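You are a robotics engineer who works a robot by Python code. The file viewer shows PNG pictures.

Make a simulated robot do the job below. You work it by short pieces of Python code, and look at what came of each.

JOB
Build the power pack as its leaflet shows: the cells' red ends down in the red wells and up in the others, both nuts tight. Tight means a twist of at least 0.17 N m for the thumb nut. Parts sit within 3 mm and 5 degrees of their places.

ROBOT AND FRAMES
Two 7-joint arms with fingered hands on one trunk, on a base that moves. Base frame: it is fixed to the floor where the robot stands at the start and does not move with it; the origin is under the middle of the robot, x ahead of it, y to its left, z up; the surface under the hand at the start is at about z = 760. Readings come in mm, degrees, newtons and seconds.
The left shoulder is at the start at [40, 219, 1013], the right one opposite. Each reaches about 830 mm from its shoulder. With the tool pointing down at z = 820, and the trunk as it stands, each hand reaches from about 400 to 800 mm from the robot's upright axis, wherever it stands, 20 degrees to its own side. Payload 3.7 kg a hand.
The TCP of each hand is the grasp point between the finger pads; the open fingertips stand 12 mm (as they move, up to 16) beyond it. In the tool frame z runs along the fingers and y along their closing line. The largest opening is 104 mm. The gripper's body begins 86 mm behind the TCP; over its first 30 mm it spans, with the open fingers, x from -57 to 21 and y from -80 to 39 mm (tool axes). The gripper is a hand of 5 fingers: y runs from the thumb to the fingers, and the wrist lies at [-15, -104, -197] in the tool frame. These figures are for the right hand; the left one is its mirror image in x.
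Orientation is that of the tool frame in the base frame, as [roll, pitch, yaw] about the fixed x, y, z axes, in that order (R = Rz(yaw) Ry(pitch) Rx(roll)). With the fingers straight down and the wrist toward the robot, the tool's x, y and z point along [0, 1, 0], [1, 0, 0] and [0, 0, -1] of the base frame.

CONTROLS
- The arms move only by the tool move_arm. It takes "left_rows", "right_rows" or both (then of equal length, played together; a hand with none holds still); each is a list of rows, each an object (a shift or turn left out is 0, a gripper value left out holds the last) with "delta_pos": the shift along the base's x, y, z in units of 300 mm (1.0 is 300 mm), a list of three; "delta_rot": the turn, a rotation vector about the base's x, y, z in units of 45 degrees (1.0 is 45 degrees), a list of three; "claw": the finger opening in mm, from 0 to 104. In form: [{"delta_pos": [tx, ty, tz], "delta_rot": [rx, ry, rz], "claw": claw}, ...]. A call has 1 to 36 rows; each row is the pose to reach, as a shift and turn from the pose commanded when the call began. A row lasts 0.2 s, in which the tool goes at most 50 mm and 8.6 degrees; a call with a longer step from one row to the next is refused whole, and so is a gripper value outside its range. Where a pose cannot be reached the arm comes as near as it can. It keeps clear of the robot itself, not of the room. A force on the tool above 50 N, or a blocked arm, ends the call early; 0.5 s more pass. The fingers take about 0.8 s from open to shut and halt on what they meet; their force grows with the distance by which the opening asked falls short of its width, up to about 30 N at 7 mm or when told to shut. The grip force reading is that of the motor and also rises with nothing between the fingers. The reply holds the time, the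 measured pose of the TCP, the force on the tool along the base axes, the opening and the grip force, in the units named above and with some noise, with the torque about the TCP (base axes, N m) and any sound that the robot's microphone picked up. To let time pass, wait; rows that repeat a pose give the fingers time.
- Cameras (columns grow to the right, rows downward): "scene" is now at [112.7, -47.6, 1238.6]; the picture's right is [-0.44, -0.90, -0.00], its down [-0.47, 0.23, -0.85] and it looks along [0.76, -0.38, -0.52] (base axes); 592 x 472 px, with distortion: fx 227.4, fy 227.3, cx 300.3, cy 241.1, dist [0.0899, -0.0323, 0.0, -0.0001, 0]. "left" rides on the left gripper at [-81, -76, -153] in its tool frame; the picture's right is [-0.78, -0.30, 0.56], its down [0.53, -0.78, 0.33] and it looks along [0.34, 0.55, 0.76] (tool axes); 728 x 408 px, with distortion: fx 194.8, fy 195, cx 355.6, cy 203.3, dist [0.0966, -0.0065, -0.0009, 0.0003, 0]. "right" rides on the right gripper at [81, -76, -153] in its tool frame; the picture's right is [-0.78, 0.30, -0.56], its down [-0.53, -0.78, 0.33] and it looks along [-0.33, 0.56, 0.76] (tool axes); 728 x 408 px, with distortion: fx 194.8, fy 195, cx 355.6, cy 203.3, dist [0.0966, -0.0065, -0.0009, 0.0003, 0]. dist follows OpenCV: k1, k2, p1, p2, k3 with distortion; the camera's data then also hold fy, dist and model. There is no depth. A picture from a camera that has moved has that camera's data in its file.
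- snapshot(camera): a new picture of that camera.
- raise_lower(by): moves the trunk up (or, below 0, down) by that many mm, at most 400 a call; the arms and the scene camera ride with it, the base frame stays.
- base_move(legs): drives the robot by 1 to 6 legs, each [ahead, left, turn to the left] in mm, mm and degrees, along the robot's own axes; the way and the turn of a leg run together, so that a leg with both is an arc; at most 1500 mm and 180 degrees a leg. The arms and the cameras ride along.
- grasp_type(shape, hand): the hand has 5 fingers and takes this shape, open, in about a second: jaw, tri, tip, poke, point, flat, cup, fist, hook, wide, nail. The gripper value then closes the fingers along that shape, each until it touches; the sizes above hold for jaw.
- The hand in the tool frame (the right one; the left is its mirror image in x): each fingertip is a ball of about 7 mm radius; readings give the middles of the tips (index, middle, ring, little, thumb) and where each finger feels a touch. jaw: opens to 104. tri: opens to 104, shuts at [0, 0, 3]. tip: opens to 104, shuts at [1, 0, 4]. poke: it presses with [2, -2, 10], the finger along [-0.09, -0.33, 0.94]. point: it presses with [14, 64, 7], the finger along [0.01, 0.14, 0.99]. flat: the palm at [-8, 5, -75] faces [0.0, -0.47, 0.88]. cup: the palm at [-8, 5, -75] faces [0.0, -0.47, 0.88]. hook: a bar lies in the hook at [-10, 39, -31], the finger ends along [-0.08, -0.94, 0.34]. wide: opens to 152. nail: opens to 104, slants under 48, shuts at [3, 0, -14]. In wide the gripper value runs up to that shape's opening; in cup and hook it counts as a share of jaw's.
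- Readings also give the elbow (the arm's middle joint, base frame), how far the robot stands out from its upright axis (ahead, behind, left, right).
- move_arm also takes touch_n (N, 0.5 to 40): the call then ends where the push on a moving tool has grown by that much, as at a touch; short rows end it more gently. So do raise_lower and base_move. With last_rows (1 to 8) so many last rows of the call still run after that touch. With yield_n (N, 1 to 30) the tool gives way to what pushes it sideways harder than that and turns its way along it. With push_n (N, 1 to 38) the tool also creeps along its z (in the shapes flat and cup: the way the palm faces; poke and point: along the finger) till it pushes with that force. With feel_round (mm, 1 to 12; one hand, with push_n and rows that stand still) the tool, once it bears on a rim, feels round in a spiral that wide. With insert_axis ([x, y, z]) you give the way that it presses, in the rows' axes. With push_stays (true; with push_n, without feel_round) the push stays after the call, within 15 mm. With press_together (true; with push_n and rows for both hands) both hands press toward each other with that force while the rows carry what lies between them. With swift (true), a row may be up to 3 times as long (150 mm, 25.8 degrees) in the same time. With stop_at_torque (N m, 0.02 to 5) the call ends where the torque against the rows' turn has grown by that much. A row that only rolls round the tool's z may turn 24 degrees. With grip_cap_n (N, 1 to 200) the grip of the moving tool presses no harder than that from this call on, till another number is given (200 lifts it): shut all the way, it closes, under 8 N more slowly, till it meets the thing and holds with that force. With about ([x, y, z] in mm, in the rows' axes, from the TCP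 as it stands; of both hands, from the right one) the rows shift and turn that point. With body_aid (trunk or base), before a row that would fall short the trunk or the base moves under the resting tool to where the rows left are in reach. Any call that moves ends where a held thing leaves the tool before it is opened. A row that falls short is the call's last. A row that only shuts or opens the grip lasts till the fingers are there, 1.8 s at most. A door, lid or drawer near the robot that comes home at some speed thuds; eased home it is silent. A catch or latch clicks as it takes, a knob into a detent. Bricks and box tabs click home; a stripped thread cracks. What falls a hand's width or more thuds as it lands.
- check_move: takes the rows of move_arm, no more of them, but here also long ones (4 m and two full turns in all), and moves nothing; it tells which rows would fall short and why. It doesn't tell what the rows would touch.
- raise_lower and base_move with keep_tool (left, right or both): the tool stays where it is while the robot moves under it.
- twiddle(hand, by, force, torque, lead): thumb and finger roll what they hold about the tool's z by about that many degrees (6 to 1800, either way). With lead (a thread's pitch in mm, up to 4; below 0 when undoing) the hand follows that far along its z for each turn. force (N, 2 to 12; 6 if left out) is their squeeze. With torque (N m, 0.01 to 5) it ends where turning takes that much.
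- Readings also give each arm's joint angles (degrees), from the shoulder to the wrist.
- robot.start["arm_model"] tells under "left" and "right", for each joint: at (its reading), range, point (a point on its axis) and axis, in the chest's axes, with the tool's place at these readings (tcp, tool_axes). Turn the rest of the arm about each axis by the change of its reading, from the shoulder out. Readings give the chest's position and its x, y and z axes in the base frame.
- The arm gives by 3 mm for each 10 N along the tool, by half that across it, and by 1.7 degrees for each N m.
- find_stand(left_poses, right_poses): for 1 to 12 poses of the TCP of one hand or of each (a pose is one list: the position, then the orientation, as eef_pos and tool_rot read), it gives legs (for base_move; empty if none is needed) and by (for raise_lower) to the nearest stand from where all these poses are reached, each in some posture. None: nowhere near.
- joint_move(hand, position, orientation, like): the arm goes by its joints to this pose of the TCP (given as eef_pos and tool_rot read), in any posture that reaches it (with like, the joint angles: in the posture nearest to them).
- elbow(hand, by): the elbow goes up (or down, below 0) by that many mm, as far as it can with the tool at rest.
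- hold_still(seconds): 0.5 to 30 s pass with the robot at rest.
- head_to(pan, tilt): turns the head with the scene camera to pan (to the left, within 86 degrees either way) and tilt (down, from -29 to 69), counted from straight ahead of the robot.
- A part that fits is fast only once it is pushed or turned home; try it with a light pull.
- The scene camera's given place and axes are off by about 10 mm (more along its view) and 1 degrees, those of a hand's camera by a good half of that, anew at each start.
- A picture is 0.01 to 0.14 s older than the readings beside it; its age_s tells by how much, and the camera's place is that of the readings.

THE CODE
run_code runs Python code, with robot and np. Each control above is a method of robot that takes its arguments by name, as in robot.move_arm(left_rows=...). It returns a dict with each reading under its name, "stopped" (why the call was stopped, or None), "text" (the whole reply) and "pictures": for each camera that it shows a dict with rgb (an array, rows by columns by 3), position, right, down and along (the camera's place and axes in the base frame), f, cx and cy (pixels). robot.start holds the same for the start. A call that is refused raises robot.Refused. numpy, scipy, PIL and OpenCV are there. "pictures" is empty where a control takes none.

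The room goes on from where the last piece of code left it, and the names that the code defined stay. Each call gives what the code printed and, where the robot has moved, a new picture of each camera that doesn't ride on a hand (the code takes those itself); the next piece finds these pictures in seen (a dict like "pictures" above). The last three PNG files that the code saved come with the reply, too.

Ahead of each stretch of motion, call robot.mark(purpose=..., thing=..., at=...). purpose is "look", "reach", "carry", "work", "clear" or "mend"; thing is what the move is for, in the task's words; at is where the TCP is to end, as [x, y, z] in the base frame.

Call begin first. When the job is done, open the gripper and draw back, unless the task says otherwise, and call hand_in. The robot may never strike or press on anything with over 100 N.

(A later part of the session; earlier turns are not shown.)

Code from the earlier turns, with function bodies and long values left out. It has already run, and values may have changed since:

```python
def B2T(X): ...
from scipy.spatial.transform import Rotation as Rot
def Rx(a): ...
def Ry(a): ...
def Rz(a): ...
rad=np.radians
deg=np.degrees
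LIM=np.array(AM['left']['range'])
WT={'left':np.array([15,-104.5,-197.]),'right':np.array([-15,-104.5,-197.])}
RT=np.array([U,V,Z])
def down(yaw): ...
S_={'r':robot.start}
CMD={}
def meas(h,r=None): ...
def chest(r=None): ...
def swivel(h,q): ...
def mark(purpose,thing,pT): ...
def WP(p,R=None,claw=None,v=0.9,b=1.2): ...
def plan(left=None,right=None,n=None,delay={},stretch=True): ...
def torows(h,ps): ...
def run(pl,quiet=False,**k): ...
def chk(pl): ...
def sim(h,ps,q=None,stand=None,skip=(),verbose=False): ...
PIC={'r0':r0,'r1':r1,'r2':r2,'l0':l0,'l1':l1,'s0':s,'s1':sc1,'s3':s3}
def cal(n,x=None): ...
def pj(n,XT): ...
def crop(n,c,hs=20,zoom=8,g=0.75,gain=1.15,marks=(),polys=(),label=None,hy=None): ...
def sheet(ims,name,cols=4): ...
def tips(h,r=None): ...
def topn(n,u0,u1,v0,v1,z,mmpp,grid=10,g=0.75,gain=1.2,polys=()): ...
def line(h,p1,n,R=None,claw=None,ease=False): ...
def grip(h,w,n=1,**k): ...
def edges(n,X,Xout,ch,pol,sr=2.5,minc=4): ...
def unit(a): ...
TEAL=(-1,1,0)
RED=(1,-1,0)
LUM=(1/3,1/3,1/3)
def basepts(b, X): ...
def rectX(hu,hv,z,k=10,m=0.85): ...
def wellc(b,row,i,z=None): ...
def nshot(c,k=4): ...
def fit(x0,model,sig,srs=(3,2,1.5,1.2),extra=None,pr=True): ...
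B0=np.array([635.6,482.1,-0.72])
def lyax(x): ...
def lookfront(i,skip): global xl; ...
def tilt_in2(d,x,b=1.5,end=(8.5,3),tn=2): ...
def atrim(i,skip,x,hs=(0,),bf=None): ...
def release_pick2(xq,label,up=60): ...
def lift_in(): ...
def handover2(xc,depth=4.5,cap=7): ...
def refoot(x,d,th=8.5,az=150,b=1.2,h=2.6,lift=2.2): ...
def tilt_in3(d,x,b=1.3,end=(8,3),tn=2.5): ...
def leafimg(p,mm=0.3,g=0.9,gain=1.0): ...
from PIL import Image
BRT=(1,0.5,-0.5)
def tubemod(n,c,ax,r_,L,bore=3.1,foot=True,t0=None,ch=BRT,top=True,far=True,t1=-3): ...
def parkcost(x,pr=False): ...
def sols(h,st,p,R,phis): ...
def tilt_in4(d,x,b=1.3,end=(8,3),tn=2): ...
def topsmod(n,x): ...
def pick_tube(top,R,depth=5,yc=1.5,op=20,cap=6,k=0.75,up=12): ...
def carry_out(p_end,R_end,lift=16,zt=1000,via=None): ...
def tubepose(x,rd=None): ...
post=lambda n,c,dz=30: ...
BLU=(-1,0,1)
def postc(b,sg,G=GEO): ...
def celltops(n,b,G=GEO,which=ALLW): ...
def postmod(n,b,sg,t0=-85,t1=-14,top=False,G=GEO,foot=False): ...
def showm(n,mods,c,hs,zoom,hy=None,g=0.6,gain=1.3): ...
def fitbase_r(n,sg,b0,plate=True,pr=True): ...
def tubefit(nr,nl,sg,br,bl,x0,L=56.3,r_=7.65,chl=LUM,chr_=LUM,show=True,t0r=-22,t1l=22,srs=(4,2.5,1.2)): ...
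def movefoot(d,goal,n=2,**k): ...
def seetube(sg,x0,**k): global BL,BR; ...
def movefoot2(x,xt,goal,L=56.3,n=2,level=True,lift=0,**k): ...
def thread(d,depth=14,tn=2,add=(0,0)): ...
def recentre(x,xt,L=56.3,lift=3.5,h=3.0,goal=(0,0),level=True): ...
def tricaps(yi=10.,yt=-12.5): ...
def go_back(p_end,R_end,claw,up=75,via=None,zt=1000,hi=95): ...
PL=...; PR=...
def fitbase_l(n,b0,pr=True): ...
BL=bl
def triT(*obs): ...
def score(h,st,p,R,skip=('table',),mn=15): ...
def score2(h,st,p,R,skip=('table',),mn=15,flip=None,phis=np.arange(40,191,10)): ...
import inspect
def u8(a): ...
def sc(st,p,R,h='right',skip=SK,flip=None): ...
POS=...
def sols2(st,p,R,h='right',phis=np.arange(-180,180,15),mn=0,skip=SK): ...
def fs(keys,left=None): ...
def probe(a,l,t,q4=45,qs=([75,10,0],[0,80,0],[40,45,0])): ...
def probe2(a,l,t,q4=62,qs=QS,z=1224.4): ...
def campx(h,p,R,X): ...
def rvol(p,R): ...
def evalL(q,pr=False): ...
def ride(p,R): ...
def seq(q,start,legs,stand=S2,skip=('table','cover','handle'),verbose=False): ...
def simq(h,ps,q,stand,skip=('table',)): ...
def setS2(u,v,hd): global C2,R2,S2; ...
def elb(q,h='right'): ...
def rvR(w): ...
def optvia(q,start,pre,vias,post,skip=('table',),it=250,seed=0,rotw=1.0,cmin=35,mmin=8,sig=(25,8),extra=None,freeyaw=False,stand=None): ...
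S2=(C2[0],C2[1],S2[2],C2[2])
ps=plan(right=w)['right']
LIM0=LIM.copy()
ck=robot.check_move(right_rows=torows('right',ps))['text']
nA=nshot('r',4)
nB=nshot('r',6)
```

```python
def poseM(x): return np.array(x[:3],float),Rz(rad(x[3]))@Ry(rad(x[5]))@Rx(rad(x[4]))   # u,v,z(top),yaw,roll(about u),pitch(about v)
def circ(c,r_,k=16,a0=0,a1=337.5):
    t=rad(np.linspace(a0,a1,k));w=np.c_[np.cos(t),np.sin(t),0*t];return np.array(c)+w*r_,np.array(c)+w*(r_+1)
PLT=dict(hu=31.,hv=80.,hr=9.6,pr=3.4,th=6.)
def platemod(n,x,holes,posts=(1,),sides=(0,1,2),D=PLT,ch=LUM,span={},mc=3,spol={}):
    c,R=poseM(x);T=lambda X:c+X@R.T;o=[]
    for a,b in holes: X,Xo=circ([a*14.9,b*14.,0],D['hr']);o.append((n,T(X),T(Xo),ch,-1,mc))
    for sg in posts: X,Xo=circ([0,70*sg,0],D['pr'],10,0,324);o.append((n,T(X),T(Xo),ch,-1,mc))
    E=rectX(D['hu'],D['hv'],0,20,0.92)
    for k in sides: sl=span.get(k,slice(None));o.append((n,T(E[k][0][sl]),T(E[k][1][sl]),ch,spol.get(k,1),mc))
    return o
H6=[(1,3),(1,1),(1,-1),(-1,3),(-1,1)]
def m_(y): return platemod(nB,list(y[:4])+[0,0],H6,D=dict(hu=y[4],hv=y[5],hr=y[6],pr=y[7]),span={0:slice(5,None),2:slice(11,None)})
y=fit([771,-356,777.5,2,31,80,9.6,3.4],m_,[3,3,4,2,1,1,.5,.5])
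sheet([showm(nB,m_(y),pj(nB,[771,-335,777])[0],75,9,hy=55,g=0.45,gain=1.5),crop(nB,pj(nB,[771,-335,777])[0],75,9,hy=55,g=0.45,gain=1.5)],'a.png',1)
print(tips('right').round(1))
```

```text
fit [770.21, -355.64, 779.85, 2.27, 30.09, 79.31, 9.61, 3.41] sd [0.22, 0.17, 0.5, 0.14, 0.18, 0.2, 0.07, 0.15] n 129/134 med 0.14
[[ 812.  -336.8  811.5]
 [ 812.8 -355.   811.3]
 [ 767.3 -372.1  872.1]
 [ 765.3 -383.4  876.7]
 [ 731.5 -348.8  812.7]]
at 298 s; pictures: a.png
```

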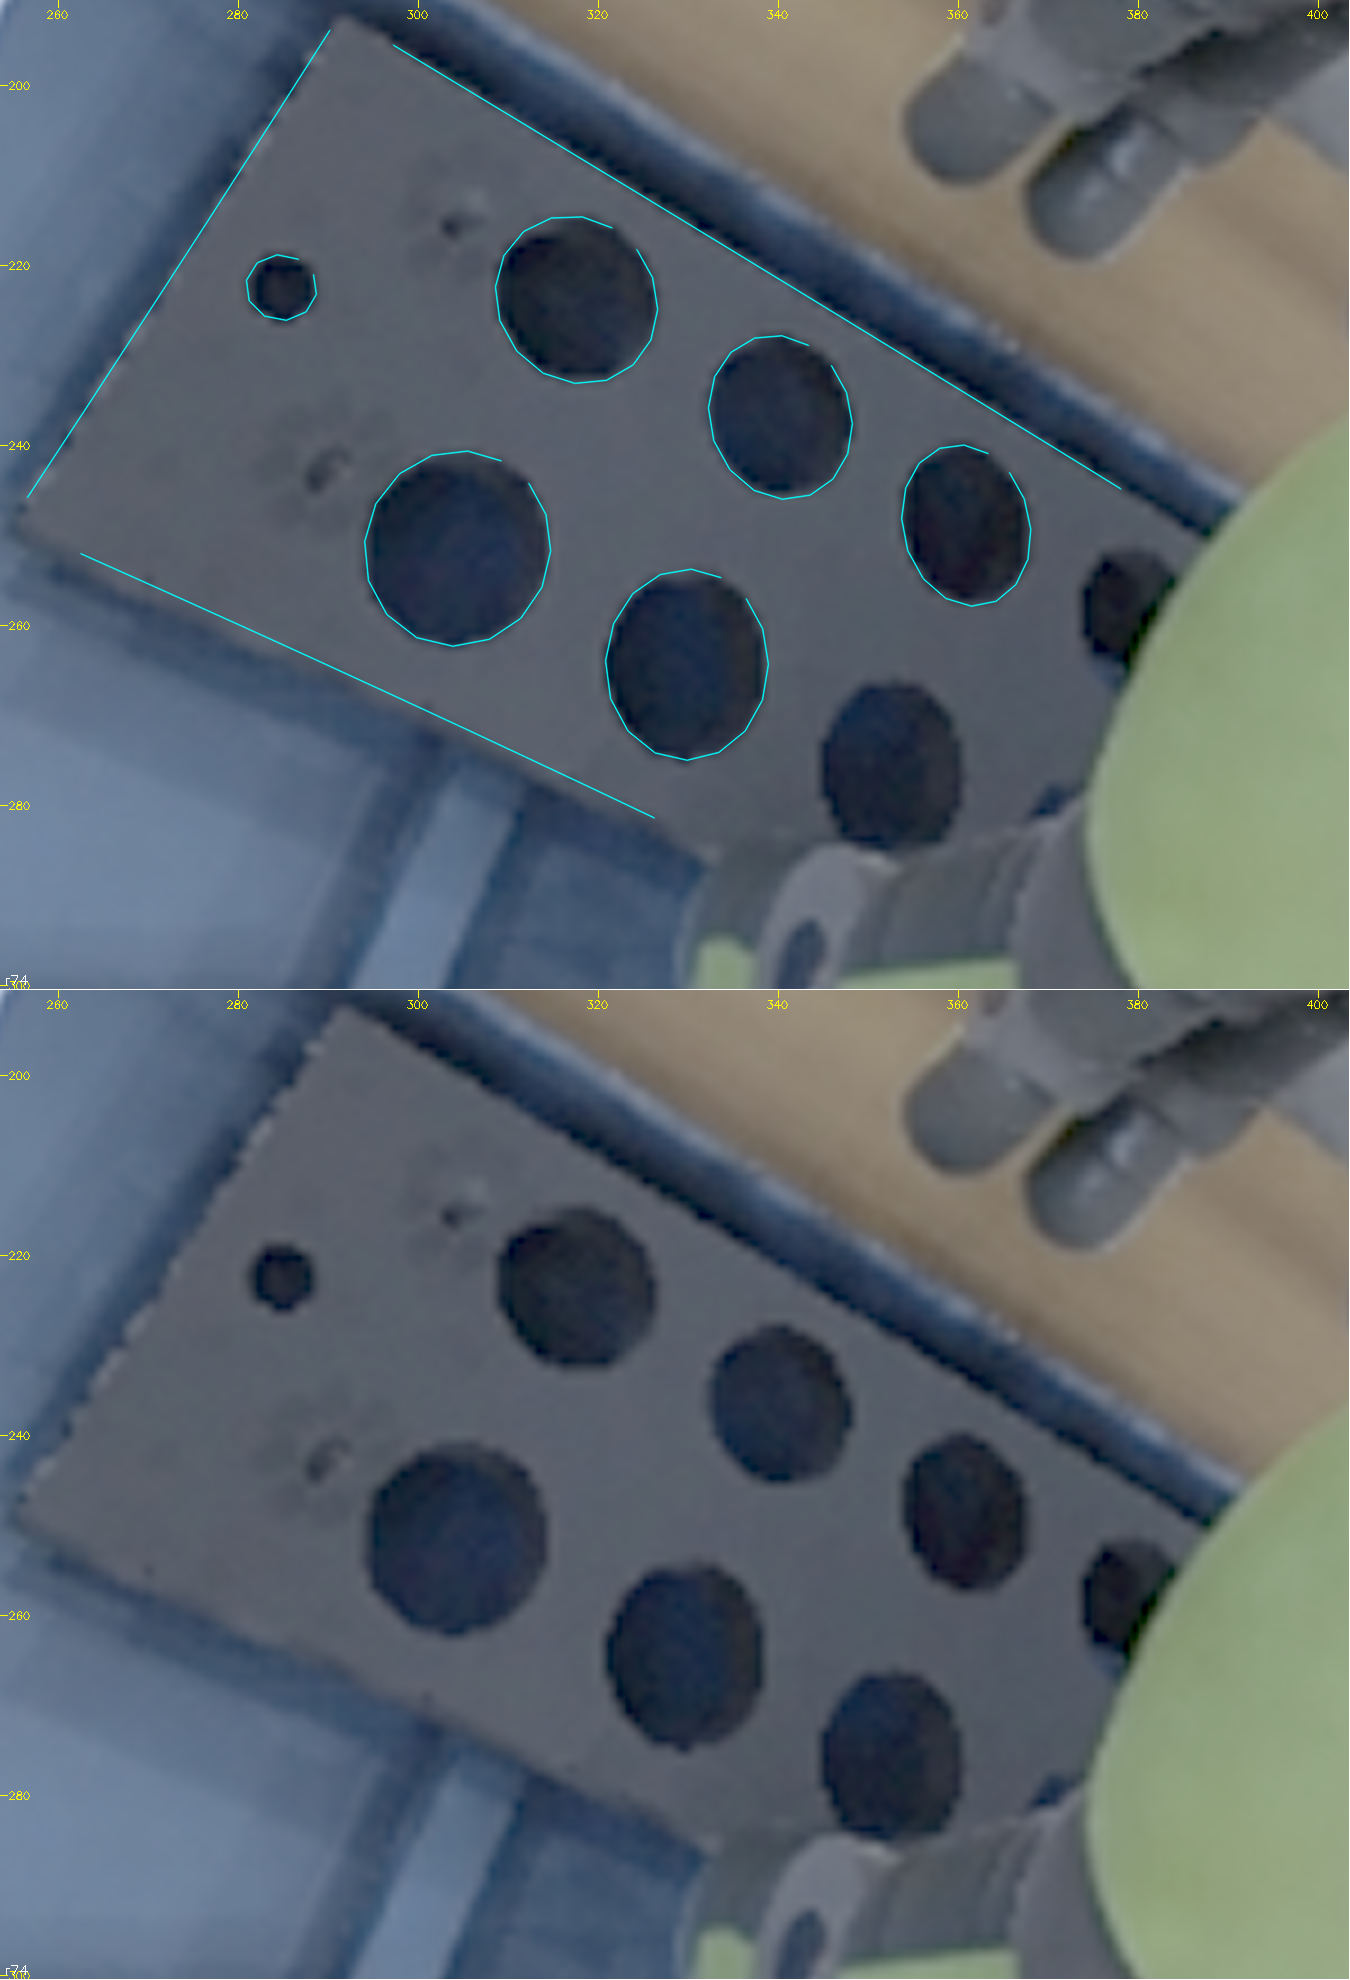

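```python
PLT=dict(hu=30.1,hv=79.4,hr=9.6,pr=3.4,th=6.);xP=np.r_[y[:4],0,0]
e=(CMD['right'][0]-meas('right')[0])*0.5;Rg=down(2.2);g=np.array([769.7,-341.5,783.5])
r=run(plan(right=[WP(g+e+[0,0,13],Rg,67,v=0.35,b=0.1),WP(g+e,Rg,v=0.12)]),touch_n=2.5)
print(tips('right').round(1),r.get('right_touch'))
n=nshot('r',6)
def seeplate(n,x0,holes=H6,free=False,pr=True,show=True,sides=(0,1,2),span={0:slice(13,None),2:slice(13,None)},srs=(3,2,1.2),**k):
    m=lambda x:platemod(n,x,holes,sides=sides,D=PLT,span=span,**k)
    x=fit(x0,m,[3,3,3,2]+([3,3] if free else [.05,.05]),srs=srs,pr=pr)
    if show: sheet([showm(n,m(x),pj(n,x[:3]+[0,20,0])[0],85,7,hy=65,g=0.45,gain=1.5)],'a.png',1)
    return x
xP=seeplate(n,xP,holes=[(1,3),(1,1),(-1,3),(-1,1)])
```

```text
STOPPED: stopped in row 4 (right hand): the force on the tool changed by as much as was asked; the commanded pose now lies on the row's line, as far along as the tool got
t 300.4 chest [ 141.    98.7 1224.1] hd 39.8 ["right joints allow a turn about the tool's z of: [70.0, -40.0]", "stopped in row 4 (right hand): the force on the tool changed by as much as was asked; the commanded pose now lies on the row's line, as far along as the tool got"]
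  right [ 770.1 -341.7  787.7] err [0. 0. 0.] [0. 0. 0.] F [0.  0.1 0. ] w 67.9 g 0.1 | q [48, 37, 117, 67, -22, -73, -86] phi -71 clr 36 handle16
[[ 809.7 -331.4  783.7]
 [ 810.5 -349.2  784.3]
 [ 764.9 -366.7  844.2]
 [ 762.9 -378.   848.8]
 [ 729.2 -343.4  784.7]] None
fit [770.65, -355.84, 780.34, 2.39, -0.0, 0.0] sd [0.18, 0.1, 0.31, 0.17, 0.05, 0.05] n 106/108 med 0.17
at 300 s; pictures: scene, a.png
```

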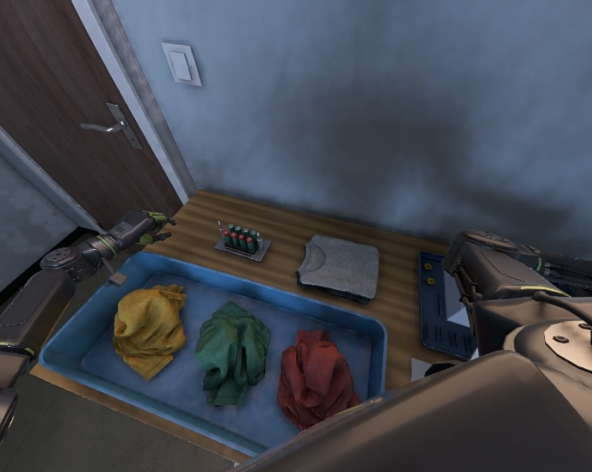

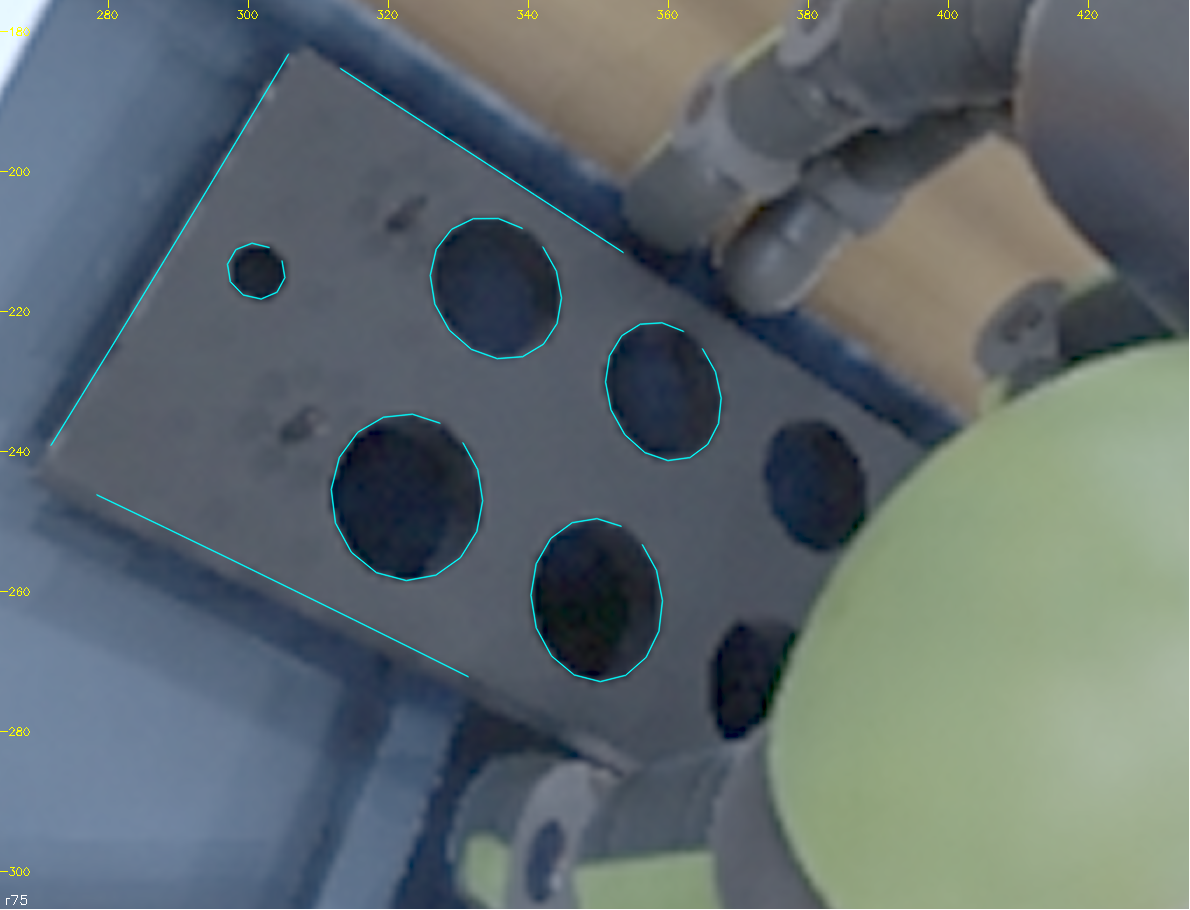

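```python
mark('work','top plate',(762,-340,788))
p0=CMD['right'][0].copy()
r=run({'right':[(p0+[0,1.5,0.6],Rg,62),(p0+[0,1.5,0.6],Rg,53)]},grip_cap_n=3)
print(tips('right').round(1),r.get('right_touch'))
```

```text
t 301.7 chest [ 140.8   98.7 1224.2] hd 39.8 ['right_touch: [[8.6, 29.4, 9.3], [-9.2, 30.2, 9.7], -, -, [-0.3, -29.5, 9.4]]', "right joints allow a turn about the tool's z of: [70.0, -50.0]"]
  right [ 769.6 -339.2  788.4] err [-0.5  1.   0.1] [-0.2 -0.3  0.2] F [ 1.4 -0.9  2.1] w 52.2 g 2.2 | q [48, 36, 117, 68, -21, -74, -87] phi -71 clr 34 handle16
[[ 801.  -329.3  784.4]
 [ 803.6 -347.1  784.4]
 [ 764.8 -365.   848.6]
 [ 762.6 -374.9  854. ]
 [ 735.7 -340.2  785.8]] [[8.6, 29.4, 9.3], [-9.2, 30.2, 9.7], None, None, [-0.3, -29.5, 9.4]]
at 302 s; pictures: scene
```

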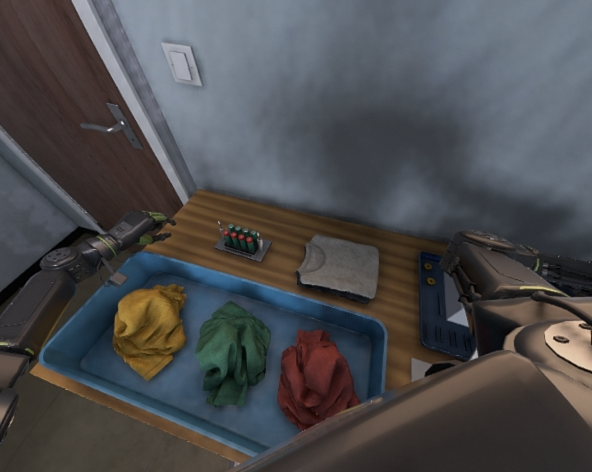

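```python
p0=CMD['right'][0].copy()
r=run(line('right',p0+[-8.5,0,0],3,ease=True),touch_n=7)
print(tips('right').round(1),r.get('right_touch'))
n=nshot('r',6);xP=seeplate(n,xP+[-8,0,-0.5,0,0,0],holes=[(1,3),(1,1),(-1,3),(-1,1)],srs=(6,3,1.2))
```

```text
t 302.7 chest [ 140.8   98.7 1224.2] hd 39.8 ['right_touch: [[9.0, 32.3, 10.3], [-7.9, 32.2, 10.7], -, -, -]', "right joints allow a turn about the tool's z of: [70.0, -50.0]"]
  right [ 760.8 -341.   789.2] err [-0.8 -0.9  0.9] [-0.2 -0.4  0.3] F [1.  0.6 0.8] w 51.9 g 0.7 | q [48, 36, 118, 70, -20, -75, -88] phi -70 clr 35 handle16
[[ 793.6 -330.6  785.3]
 [ 795.8 -347.3  785.7]
 [ 754.2 -365.8  846.7]
 [ 754.1 -377.1  852.2]
 [ 726.8 -342.1  786.6]] [[9.0, 32.3, 10.3], [-7.9, 32.2, 10.7], None, None, None]
fit [763.13, -356.61, 781.56, 3.91, -0.0, 0.01] sd [0.22, 0.12, 0.34, 0.19, 0.05, 0.05] n 97/108 med 0.19
at 303 s; pictures: scene, a.png
```

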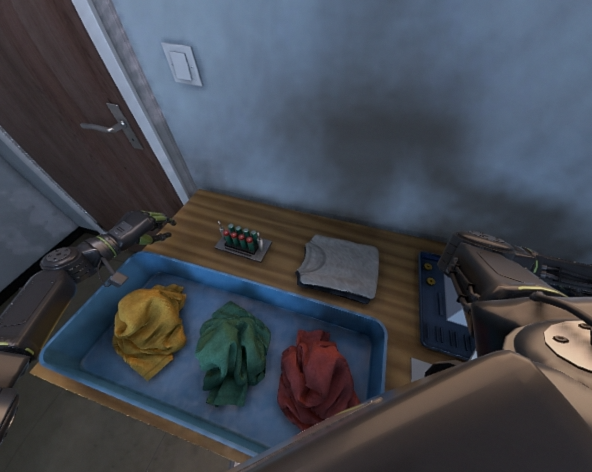

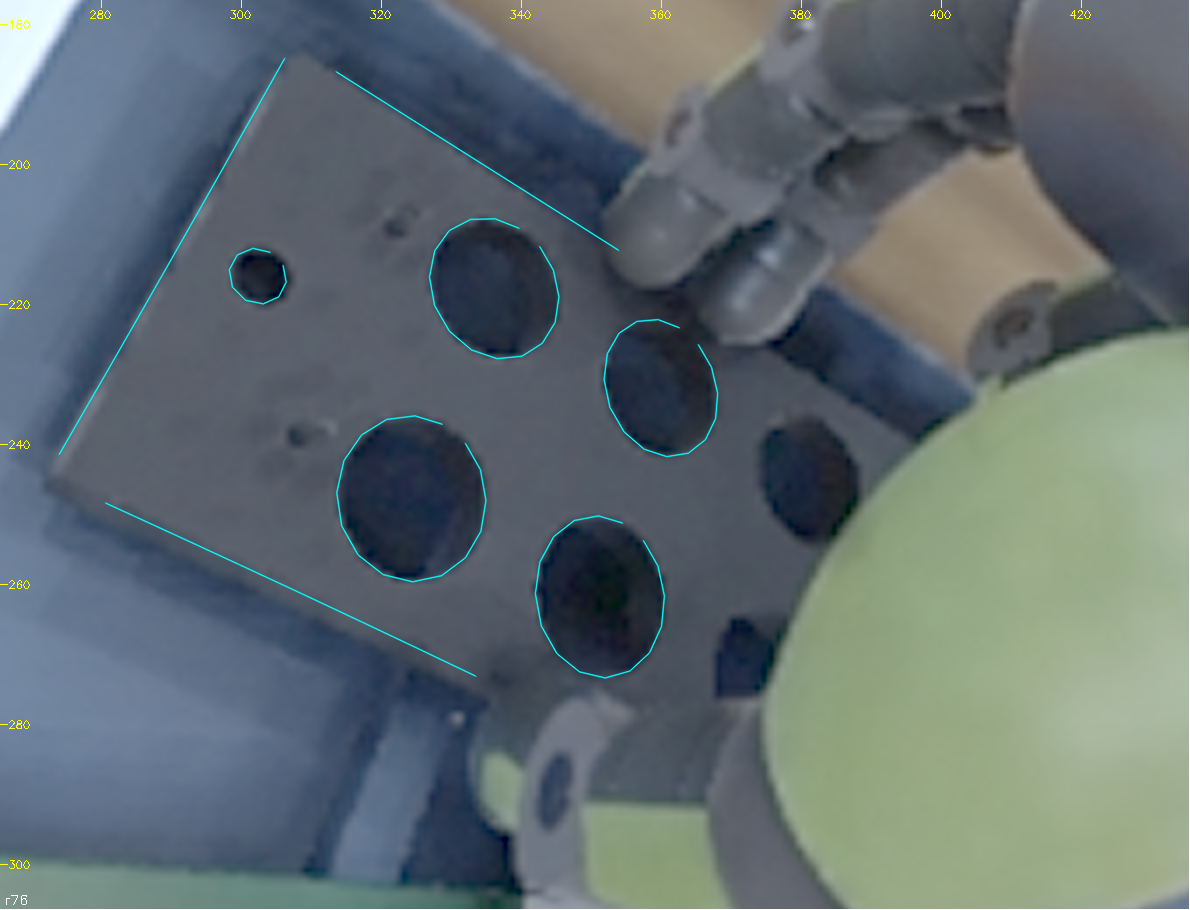

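```python
mark('reach','top plate',(762.5,-340.5,780))
Rg=down(3.6);e=(CMD['right'][0]-meas('right')[0])*0.5
r=run({'right':[(CMD['right'][0]+[0.7,0.3,0],Rg,65),(np.array([762.6,-341,788.5])+e,Rg,65)]})
print(tips('right').round(1),r.get('right_touch'))
n=nshot('r',6);xP=seeplate(n,xP,holes=[(1,3),(1,1),(-1,3),(-1,1)])
Image.fromarray(topn(n,700,830,-400,-270,774,0.13,grid=10,g=0.5,gain=1.4)).save('b.png')
```

```text
t 304.1 chest [ 140.9   98.6 1224.2] hd 39.8 ["right joints allow a turn about the tool's z of: [70.0, -50.0]"]
  right [ 762.1 -340.2  788.9] err [-0.9  0.4  0.9] [-0.1 -0.3  0.2] F [ 0.1  0.3 -0.7] w 65.1 g 0.1 | q [47, 36, 117, 69, -20, -75, -89] phi -70 clr 35 handle16
[[ 801.2 -329.   785.1]
 [ 803.  -345.5  785. ]
 [ 755.6 -365.3  844.2]
 [ 755.3 -377.5  850.8]
 [ 722.2 -343.5  785.9]] None
fit [762.14, -356.85, 780.94, 3.73, -0.0, 0.01] sd [0.19, 0.1, 0.31, 0.17, 0.05, 0.05] n 107/108 med 0.17
at 304 s; pictures: scene, a.png, b.png
```

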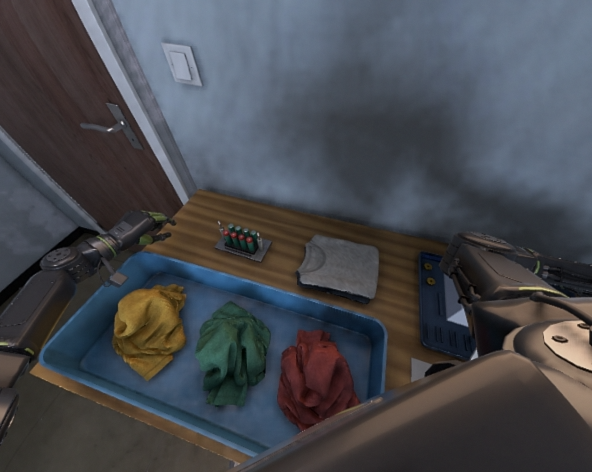

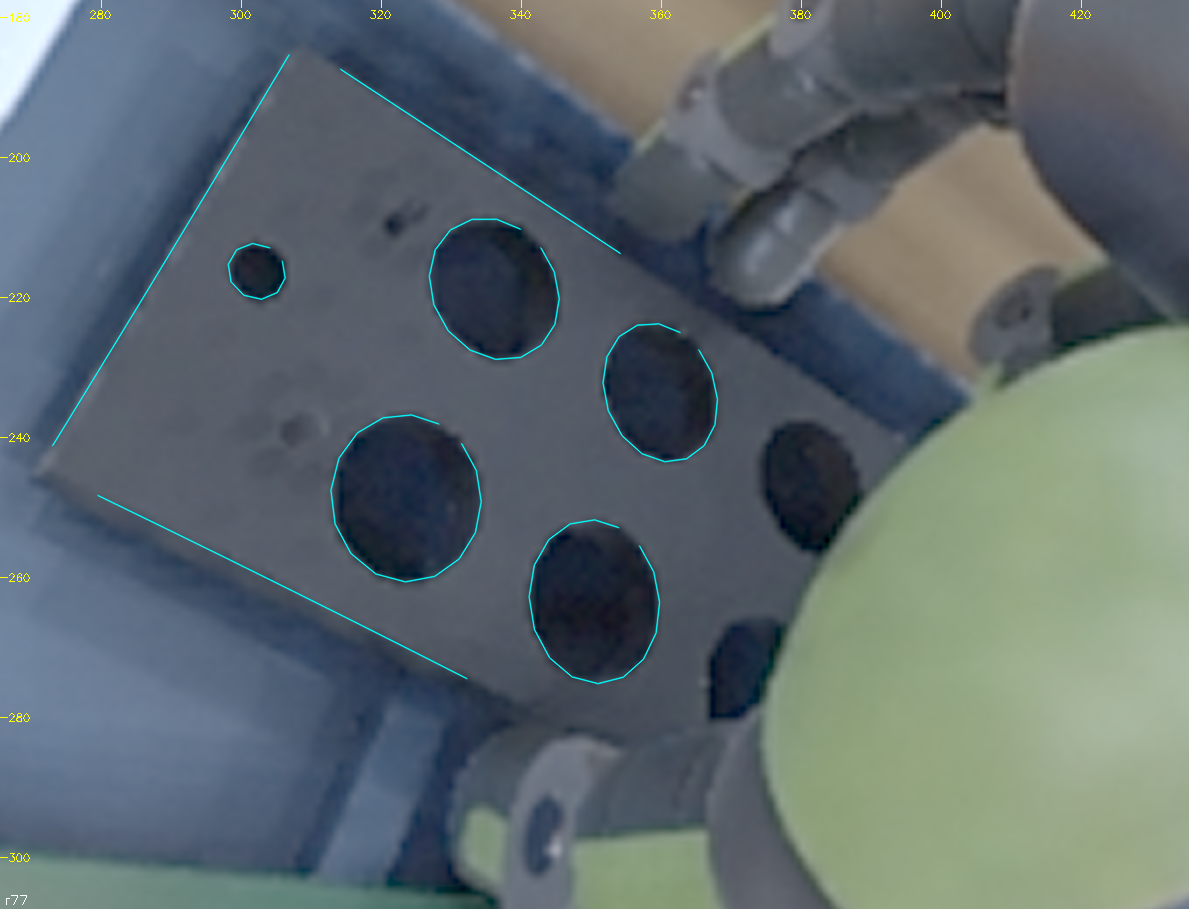

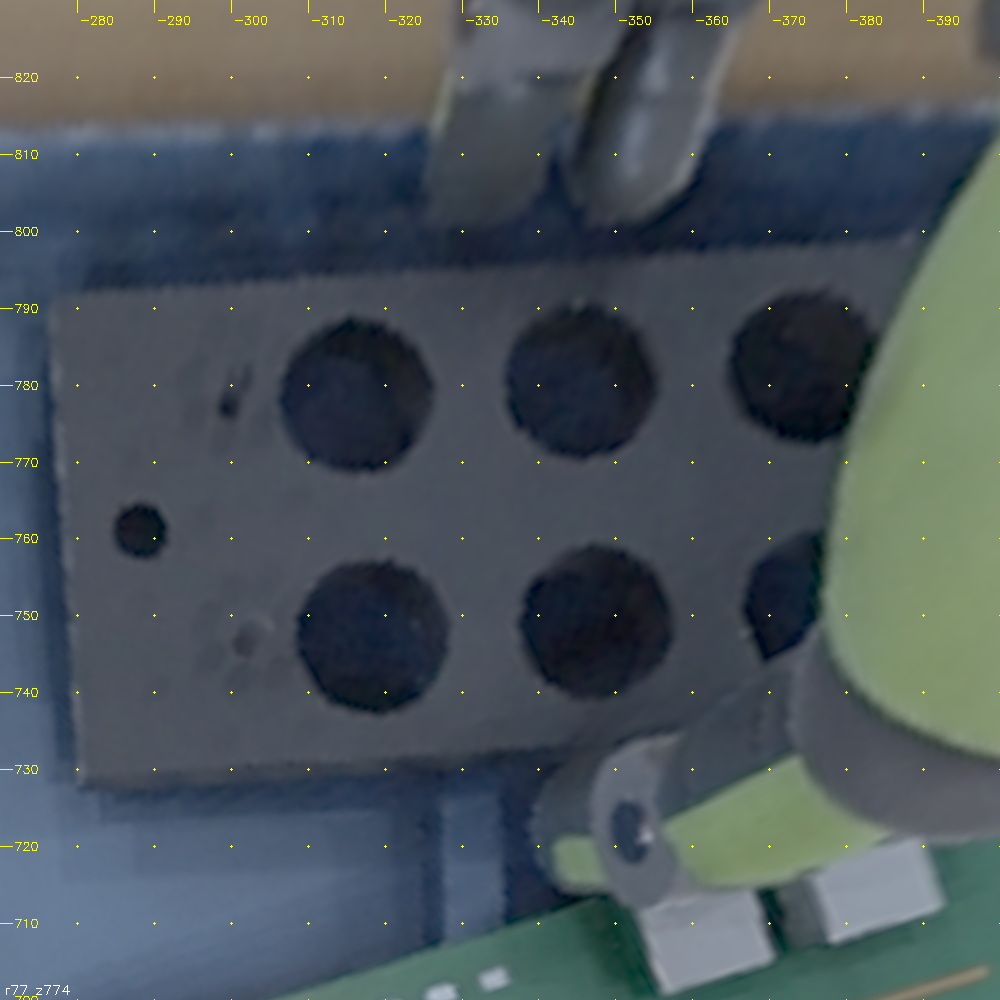

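```python
p0=CMD['right'][0].copy()
r=run(line('right',p0+[0.2,0.3,-8.8],3,ease=True),touch_n=3)
print(tips('right').round(1),r.get('right_touch'))
if meas('right')[0][2]<782.5:
    r=grip('right',45,grip_cap_n=8);print(tips('right').round(1),r.get('right_touch'))
```

```text
t 305.1 chest [ 140.7   98.6 1224.2] hd 39.8 ["right joints allow a turn about the tool's z of: [70.0, -50.0]"]
  right [ 761.9 -339.1  779.7] err [-1.3  1.2  0.5] [-0.1 -0.3  0.2] F [-0.4  0.1  0.7] w 65.1 g 0.1 | q [46, 36, 118, 67, -20, -74, -89] phi -70 clr 28 handle16
[[ 801.1 -327.9  775.9]
 [ 801.6 -344.4  775.7]
 [ 755.5 -364.2  835. ]
 [ 755.1 -376.4  841.6]
 [ 722.  -342.3  776.7]] None
t 305.8 chest [ 140.9   98.6 1224.1] hd 39.8 ['left_mean force: [0.12, 0.22, 0.07]', 'right_mean force: [-0.34, 0.05, 0.16]', 'right_touch: [[8.8, 30.1, 4.0], [-8.0, 30.2, 4.2], -, -, [0.0, -30.6, 3.1]]', "right joints allow a turn about the tool's z of: [70.0, -50.0]"]
  right [ 762.1 -339.   779.4] err [-1.1  1.3  0.1] [-0.1 -0.3  0.2] F [ 0.1 -1.3 -0.4] w 57.9 g 8.3 | q [46, 36, 118, 67, -20, -74, -89] phi -70 clr 28 handle16
[[ 797.6 -327.3  776. ]
 [ 799.5 -343.9  775.7]
 [ 755.6 -364.1  834.7]
 [ 755.2 -375.2  840.7]
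 [ 726.9 -342.1  775.6]] [[8.8, 30.1, 4.0], [-8.0, 30.2, 4.2], None, None, [0.0, -30.6, 3.1]]
at 306 s; pictures: scene
```

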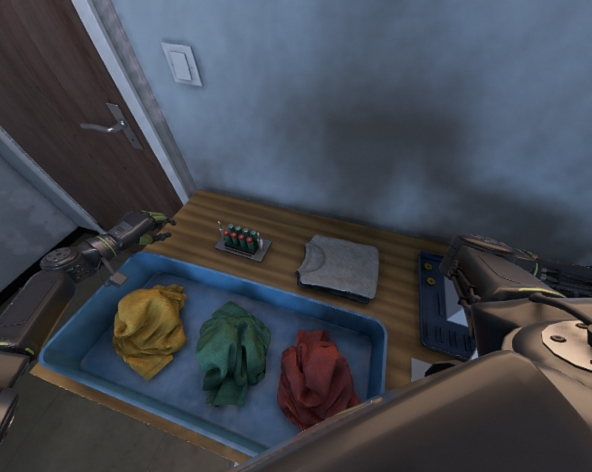

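```python
def soft(on=True):
    LIM[:]=LIM0
    if on: LIM[:,0]+=6.5;LIM[:,1]-=6.5
soft()
n=nshot('r',6);xP=seeplate(n,xP,holes=[(1,3),(1,1),(-1,3),(-1,1)],free=True,show=False)
def intool(x,n):
    p,R=meas('right',PIC[n]['read']);c,Rp=poseM(x);return R.T@(c-p),R.T@Rp
def xof(c,Rp): e=Rot.from_matrix(Rp).as_euler('xyz',degrees=True);return np.r_[c,e[2],e[0],e[1]]
def fromtool(pt,n=None):
    p,R=meas('right',PIC[n]['read'] if n else None);return xof(p+R@pt[0],R@pt[1])
def toolfor(x,pt): c,Rp=poseM(x);R=Rp@pt[1].T;return c-R@pt[0],R
PT=intool(np.r_[xP[:4],0,0],n);print(PT[0])
pe,Re=toolfor([B0[0],B0[1],882,B0[2],-2.5,0],PT);print(pe)
p0,R0_=CMD['right'];q0=np.array(S_['r']['right_joint angles'])
pre=[WP(p0+[0,-1,16],v=0.25,b=0.15),WP(p0+[8,-8,140],v=0.7,b=0.5)]
post_=[WP(pe+[8,-45,45],Re,v=0.8),WP(pe,Re,v=0.4)]
w=optvia(q0,CMD['right'],pre,[((765,-90,975),down(3)),((745,150,965),down(2))],post_,seed=0,it=150,mmin=0,cmin=40,rotw=4,extra=lambda ps,qs:0.3*max([0]+[935-x[0][2] for x in ps if -290<x[0][1]<-80]))
ps=plan(right=w)['right'];sim('right',ps,skip=('table',),verbose=2);chk({'right':ps})
```

```text
fit [762.58, -356.73, 782.62, 3.76, -0.0, 0.33] sd [0.22, 0.12, 0.32, 0.21, 0.45, 0.45] n 107/108 med 0.17
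[-17.7  -0.7  -3.2]
[636.5 499.7 878. ]
cost 34.5 rows 27 clr 36 m 6 err 0.1 dq 14 ([64, -15, -53, 31, 3, -84, 81], 42) [[742, -108, 1010, -7, 3, 0], [736, 220, 984, 4, 5, 0]]
    0 [ 763.2 -340.9  789.1] [ 47  36 117  68 -20 -75 -88] phi -69 36 handle16 err 0.1
    2 [ 766.6 -344.2  847.2] [ 53  37 110  75 -24 -82 -86] phi -69 67 leaf2 err 0.0
    4 [ 770.  -340.1  917.9] [ 59  38 101  82 -28 -90 -83] phi -68 84 wall15 err 0.0
    6 [ 760.5 -259.9  952.6] [ 64  23  92 100 -32 -95 -80] phi -67 92 wall15 err 0.0
    8 [ 750.5 -177.7  983.6] [ 67   8  84 113 -39 -95 -76] phi -66 100 wall15 err 0.1
    10 [ 742.6  -92.5 1005. ] [ 69  -6  76 119 -47 -93 -68] phi -66 107 wall15 err 0.1
    12 [ 740.2   -4.3 1001.6] [ 58 -15  62 120 -45 -96 -48] phi -55 108 wall15 err 0.0
    14 [738.5  83.9 994.6] [  44  -15   41  116  -38 -102  -23] phi -37 70 bin5 err 0.0
    16 [736.7 172.1 987.5] [  40  -15   27  109  -35 -102   -3] phi -28 57 bin5 err 0.0
    18 [720.7 257.7 973.7] [  38  -15   13  100  -34 -100   15] phi -20 50 bin5 err 0.0
    20 [692.8 330.6 955.1] [ 38 -15   0  90 -35 -98  31] phi -12 51 bin5 err 0.0
    22 [665.1 401.9 936.7] [ 43 -15 -13  74 -33 -97  48] phi -2 69 bin5 err 0.0
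    24 [642.6 469.6 905.3] [ 53 -15 -29  50 -21 -92  68] phi 15 113 bin5 err 0.0
    26 [636.5 499.7 878. ] [ 66 -15 -59  29  10 -82  83] phi 49 124 bin14 err 0.0
 sim right 27 rows: clr 36 handle16 @0 lim 1@26 err 0.1 dq 17 end [66, -15, -59, 29, 10, -82, 83] phi 49
27 rows; every row is in reach
at 306 s; pictures: scene
```

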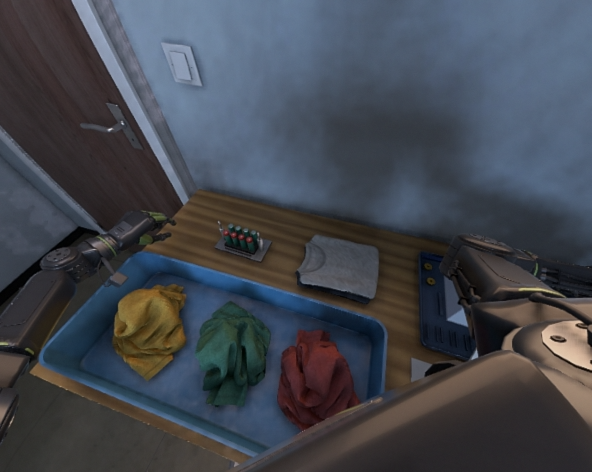

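```python
def q4of(st,p,R):
    C=np.array([st[0],st[1],st[3]]);S=C+Rz(rad(st[2]))@[39.5,-219.2,0.5];d=np.linalg.norm(np.array(p)+R@WT['right']-S);a=np.hypot(20,317);b=np.hypot(20,293);c=(d*d-a*a-b*b)/(2*a*b)
    return (deg(np.arccos(c)+np.arctan2(20,317)+np.arctan2(20,293)) if c<1 else 0),d
PP={'plateB':((636,499.6,834),down(-0.7)),'blueB':((651,482,835),down(0)),'pL30':((636,552,840),down(30)),'pL60':((636,552,840),down(60)),'red184':((618,-446,762),down(184)),'red184b':((616,-425,765),down(184)),'pcb195':POS['pcb195'],'sp2':POS['sp2'],'sp2-10':((776,-461,768),down(-10)),'fuse':POS['fuse'],'park':POS['park']}
print('%-14s'%'',' '.join('%9s'%k for k in PP))
for dv,dz in ((0,0),(0,-40),(0,-70),(0,-100),(20,0),(20,-40),(40,0)):
    st=(S2[0],S2[1]+dv,S2[2],S2[3]+dz);print('%-14s'%str((dv,dz)),' '.join('%9s'%('%.0f/%.0f'%q4of(st,*PP[k])) for k in PP))
```

```text
plateB     blueB      pL30      pL60    red184   red184b    pcb195       sp2    sp2-10      fuse      park
(0, 0)            26/603    36/593    13/611    28/602     0/621    24/605    27/603    42/584    19/608    71/520    57/555
(0, -40)          37/592    44/581    30/600    37/591    25/605    39/589    40/587    51/567    36/592    78/498    61/546
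(0, -70)          41/585    48/574    36/593    42/584    35/594    45/578    47/576    57/556    43/582    83/483    63/541
(0, -100)         45/579    51/568    40/588    45/579    41/585    50/569    51/567    61/547    48/573    87/470    65/537
(20, 0)           41/586    47/576    35/593    41/586     0/633     0/617     0/612    33/597     0/622    67/532    63/541
(20, -40)         48/574    53/563    43/582    48/574     0/617    28/601    33/596    44/580    22/607    74/511    67/532
(40, 0)           51/569    55/559    46/576    50/570     0/646     0/630     0/622    16/610     0/636    62/545    68/527
at 306 s; pictures: none, as the robot has not moved
```

```python
for z in (1124,1024,924,824): probe2(0,0,0,50,z=z)
for k in PIC:
    try:
        c=cal(k);rd=PIC[k]['read'];Ck,Rk=chest(rd);X=Ck+Rk@[60,0,-300];d=X-B2T(c['position']);al=RT@np.array(c['along']);a=deg(np.arccos(unit(d)@al))
        if a<75 and k[0]!='s': print(k,round(a),pj(k,X)[0].round())
    except Exception as e: pass
print(robot.check_move(right_rows=torows('right',ps+[(pe+[0,0,-22],Re,None),(pe+[0,0,-48],down(-0.7),None)]))['text'][:300])
```

```text
(0, 0, 0) 50 [140.  96.] hd 40 -> ([140.0, 96.0], 40) -200.0
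(0, 0, 0) 50 [140.  96.] hd 40 -> ([140.0, 96.0], 40) -300.0
(0, 0, 0) 50 [140.  96.] hd 40 -> ([140.0, 96.0], 40) -400.0
(0, 0, 0) 50 [140.  96.] hd 40 -> ([140.0, 96.0], 40) -400.0
every row is in reach
right fingertips at the last pose, as now bent (base frame): [[823.0, 181.0, 826.0], [816.0, 165.0, 826.0], [770.0, 168.0, 886.0], [764.0, 159.0, 892.0], [754.0, 202.0, 827.0]]
at 306 s; pictures: scene
```

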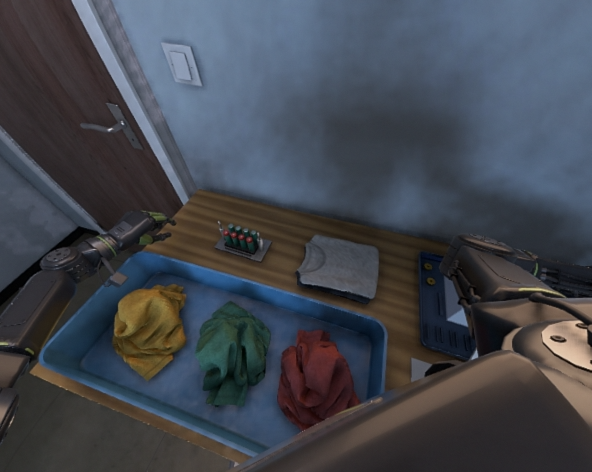

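```python
mark('carry','top plate',(636,499.6,834))
r=run({'right':ps});print(r.get('right_touch'))
nr=nshot('r',6);nl=nshot('l',6);print(nr,nl)
x0=fromtool(PT)
sheet([crop(nr,pj(nr,[636,510,850])[0],110,5,hy=85,g=0.55,polys=[pj(nr,m[1]) for m in platemod(nr,x0,H6)]+post(nr,PL)+post(nr,PR))],'a.png',1)
sheet([crop(nl,pj(nl,[636,482,850])[0],85,7,hy=70,g=0.55,polys=[pj(nl,m[1]) for m in platemod(nl,x0,[],posts=(1,-1),sides=(0,1,2,3))]+post(nl,PL)+post(nl,PR))],'b.png',1)
```

```text
t 312.3 chest [ 138.6  101.5 1225.2] hd 39.8 ['right_touch: [[9.3, 29.7, 4.6], [-7.0, 29.8, 4.1], -, -, [0.1, -29.6, 2.5]]', "right joints allow a turn about the tool's z of: [0.0, -110.0]"]
  right [633.9 500.3 876.4] err [-2.6  0.7 -1.6] [-0.1 -0.1  0.4] F [ 0.2 -0.   0. ] w 55.1 g 7.8 | q [64, -16, -53, 30, 3, -83, 81] phi 42 clr 121 bin14
[[9.3, 29.7, 4.6], [-7.0, 29.8, 4.1], None, None, [0.1, -29.6, 2.5]]
r79 l114
at 312 s; pictures: scene, a.png, b.png
```

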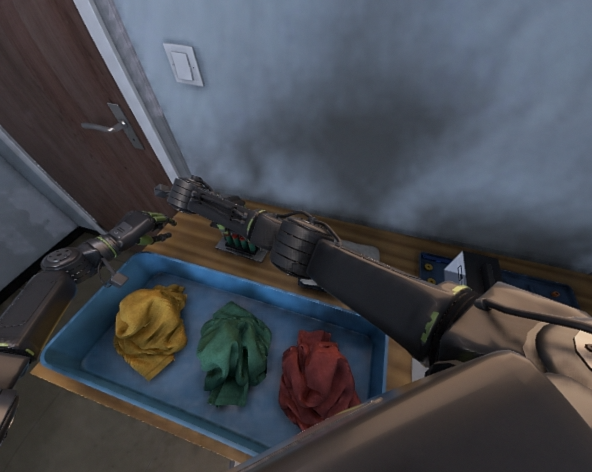

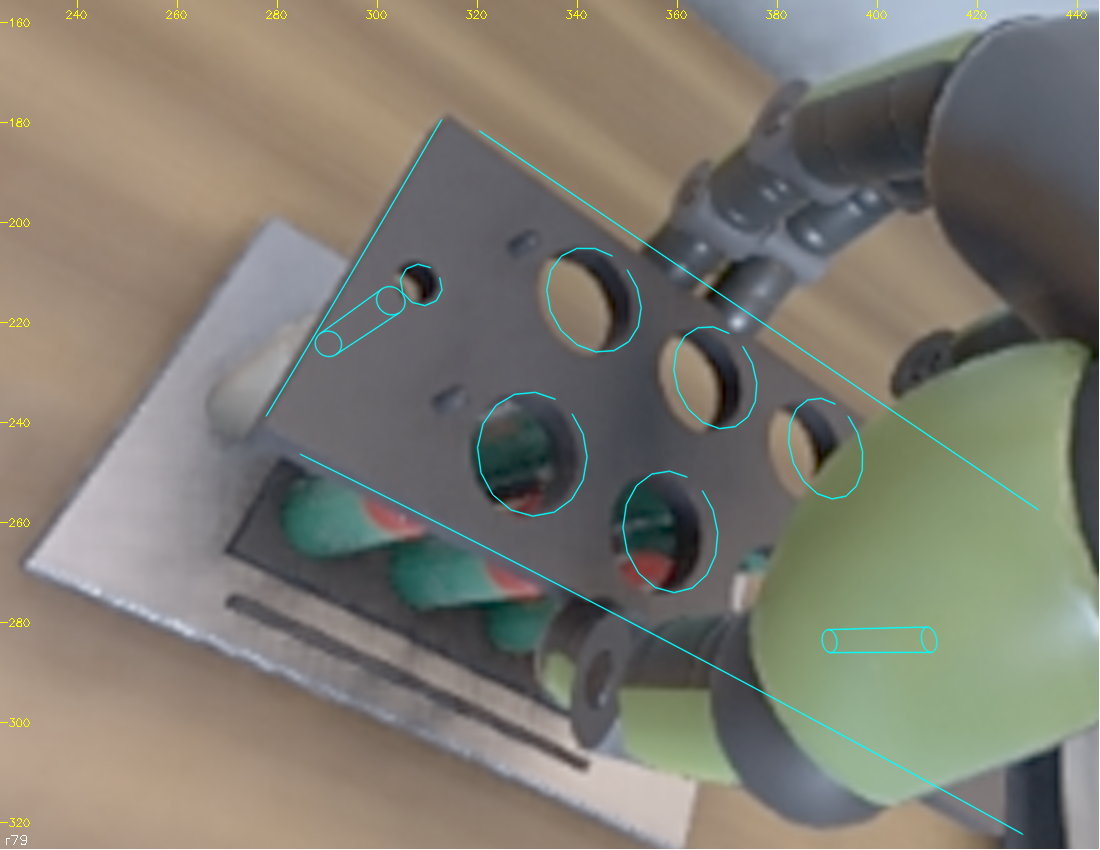

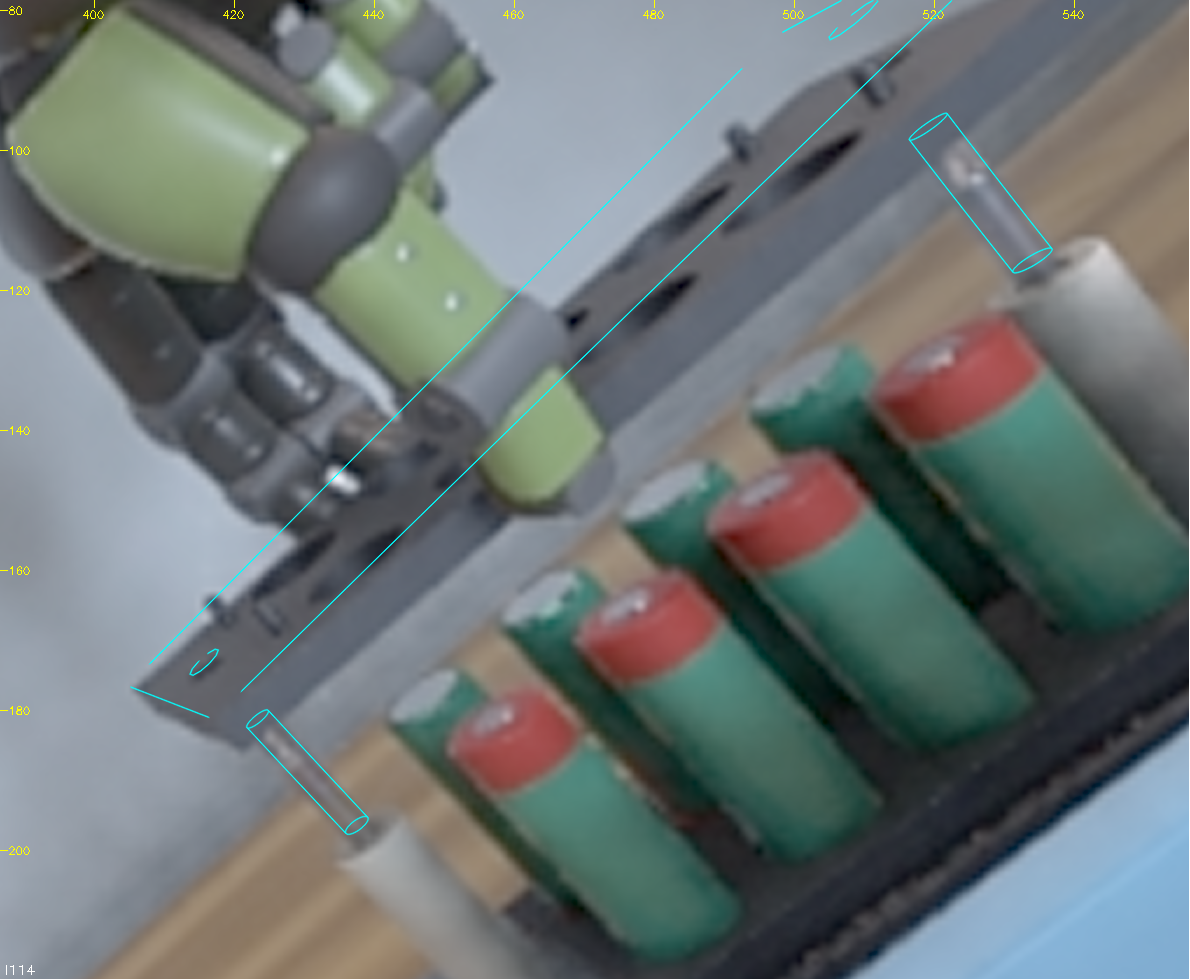

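```python
def platemodR(n,x,D=None,holes=((1,3),(1,1),(-1,3),(-1,1))):
    D=D or PLT;c,R=poseM(x);T=lambda X:c+X@R.T;o=[]
    cam=R.T@(B2T(cal(n)['position'])-c)
    for cc,r_ in [(np.array([a*14.9,b*14.,0]),D['hr']) for a,b in holes]+[(np.array([0,70.,0]),D['pr'])]:
        a0=deg(np.arctan2(*(cam-cc)[1::-1]))
        X,Xo=circ(cc,r_,9,a0-65,a0+65);o.append((n,T(X),T(Xo),LUM,0,6))
        X,Xo=circ(cc,r_,9,a0+115,a0+245);o.append((n,T(X),T(Xo),LUM,-1,4))
    E=rectX(D['hu'],D['hv'],0,24,0.94)
    o.append((n,T(E[0][0][17:]),T(E[0][1][17:]),LUM,-1,6));o.append((n,T(E[1][0]),T(E[1][1]),LUM,-1,6))
    return o
x=fit(x0+[0,0,-3,0,5,0],lambda x:platemodR(nr,x),[3,3,4,2,5,3],srs=(4,2.5,1.2))
print('x0',x0.round(1))
sheet([showm(nr,platemodR(nr,x),pj(nr,[636,520,860])[0],75,8,hy=60,g=0.55)],'a.png',1)
def platebox(n,x,D=None,pins=True):
    D=D or PLT;c,R=poseM(x);T=lambda X:c+np.array(X,float)@R.T;hu,hv,th=D['hu'],D['hv'],D['th']
    L=[T([[hu,hv,0],[-hu,hv,0],[-hu,-hv,0],[hu,-hv,0],[hu,hv,0]]),T([[hu,hv,-th],[-hu,hv,-th],[-hu,-hv,-th]])]+[T([[a,b,0],[a,b,-th]]) for a,b in ((hu,hv),(-hu,hv),(-hu,-hv))]
    L+=[T([[a*14.9,b*59,0],[a*14.9,b*59,6]]) for a in (1,-1) for b in (1,-1)]
    return [pj(n,X) for X in L]
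BL=fit(BL,lambda b:celltops(nl,b)+postmod(nl,b,1,-28,-14)+postmod(nl,b,-1,-24,-14),[3,3,.3,3],srs=(4,2.5,1.2))
sheet([crop(nl,pj(nl,[636,470,850])[0],90,7,hy=75,g=0.55,polys=platebox(nl,x)+post(nl,postc(BL,1))+post(nl,postc(BL,-1))+[pj(nl,m[1]) for m in celltops(nl,BL)])],'b.png',1)
```

```text
fit [631.74, 484.54, 878.36, -0.77, 0.71, 1.52] sd [0.26, 0.16, 0.3, 0.22, 0.41, 0.4] n 113/121 med 0.16
x0 [633.1 482.8 880.4  -0.3  -2.6  -0.1]
fit [636.48, 482.11, -0.87, -0.12] sd [0.59, 0.25, 0.25, 0.31] n 124/176 med 0.15
at 312 s; pictures: a.png, b.png
```

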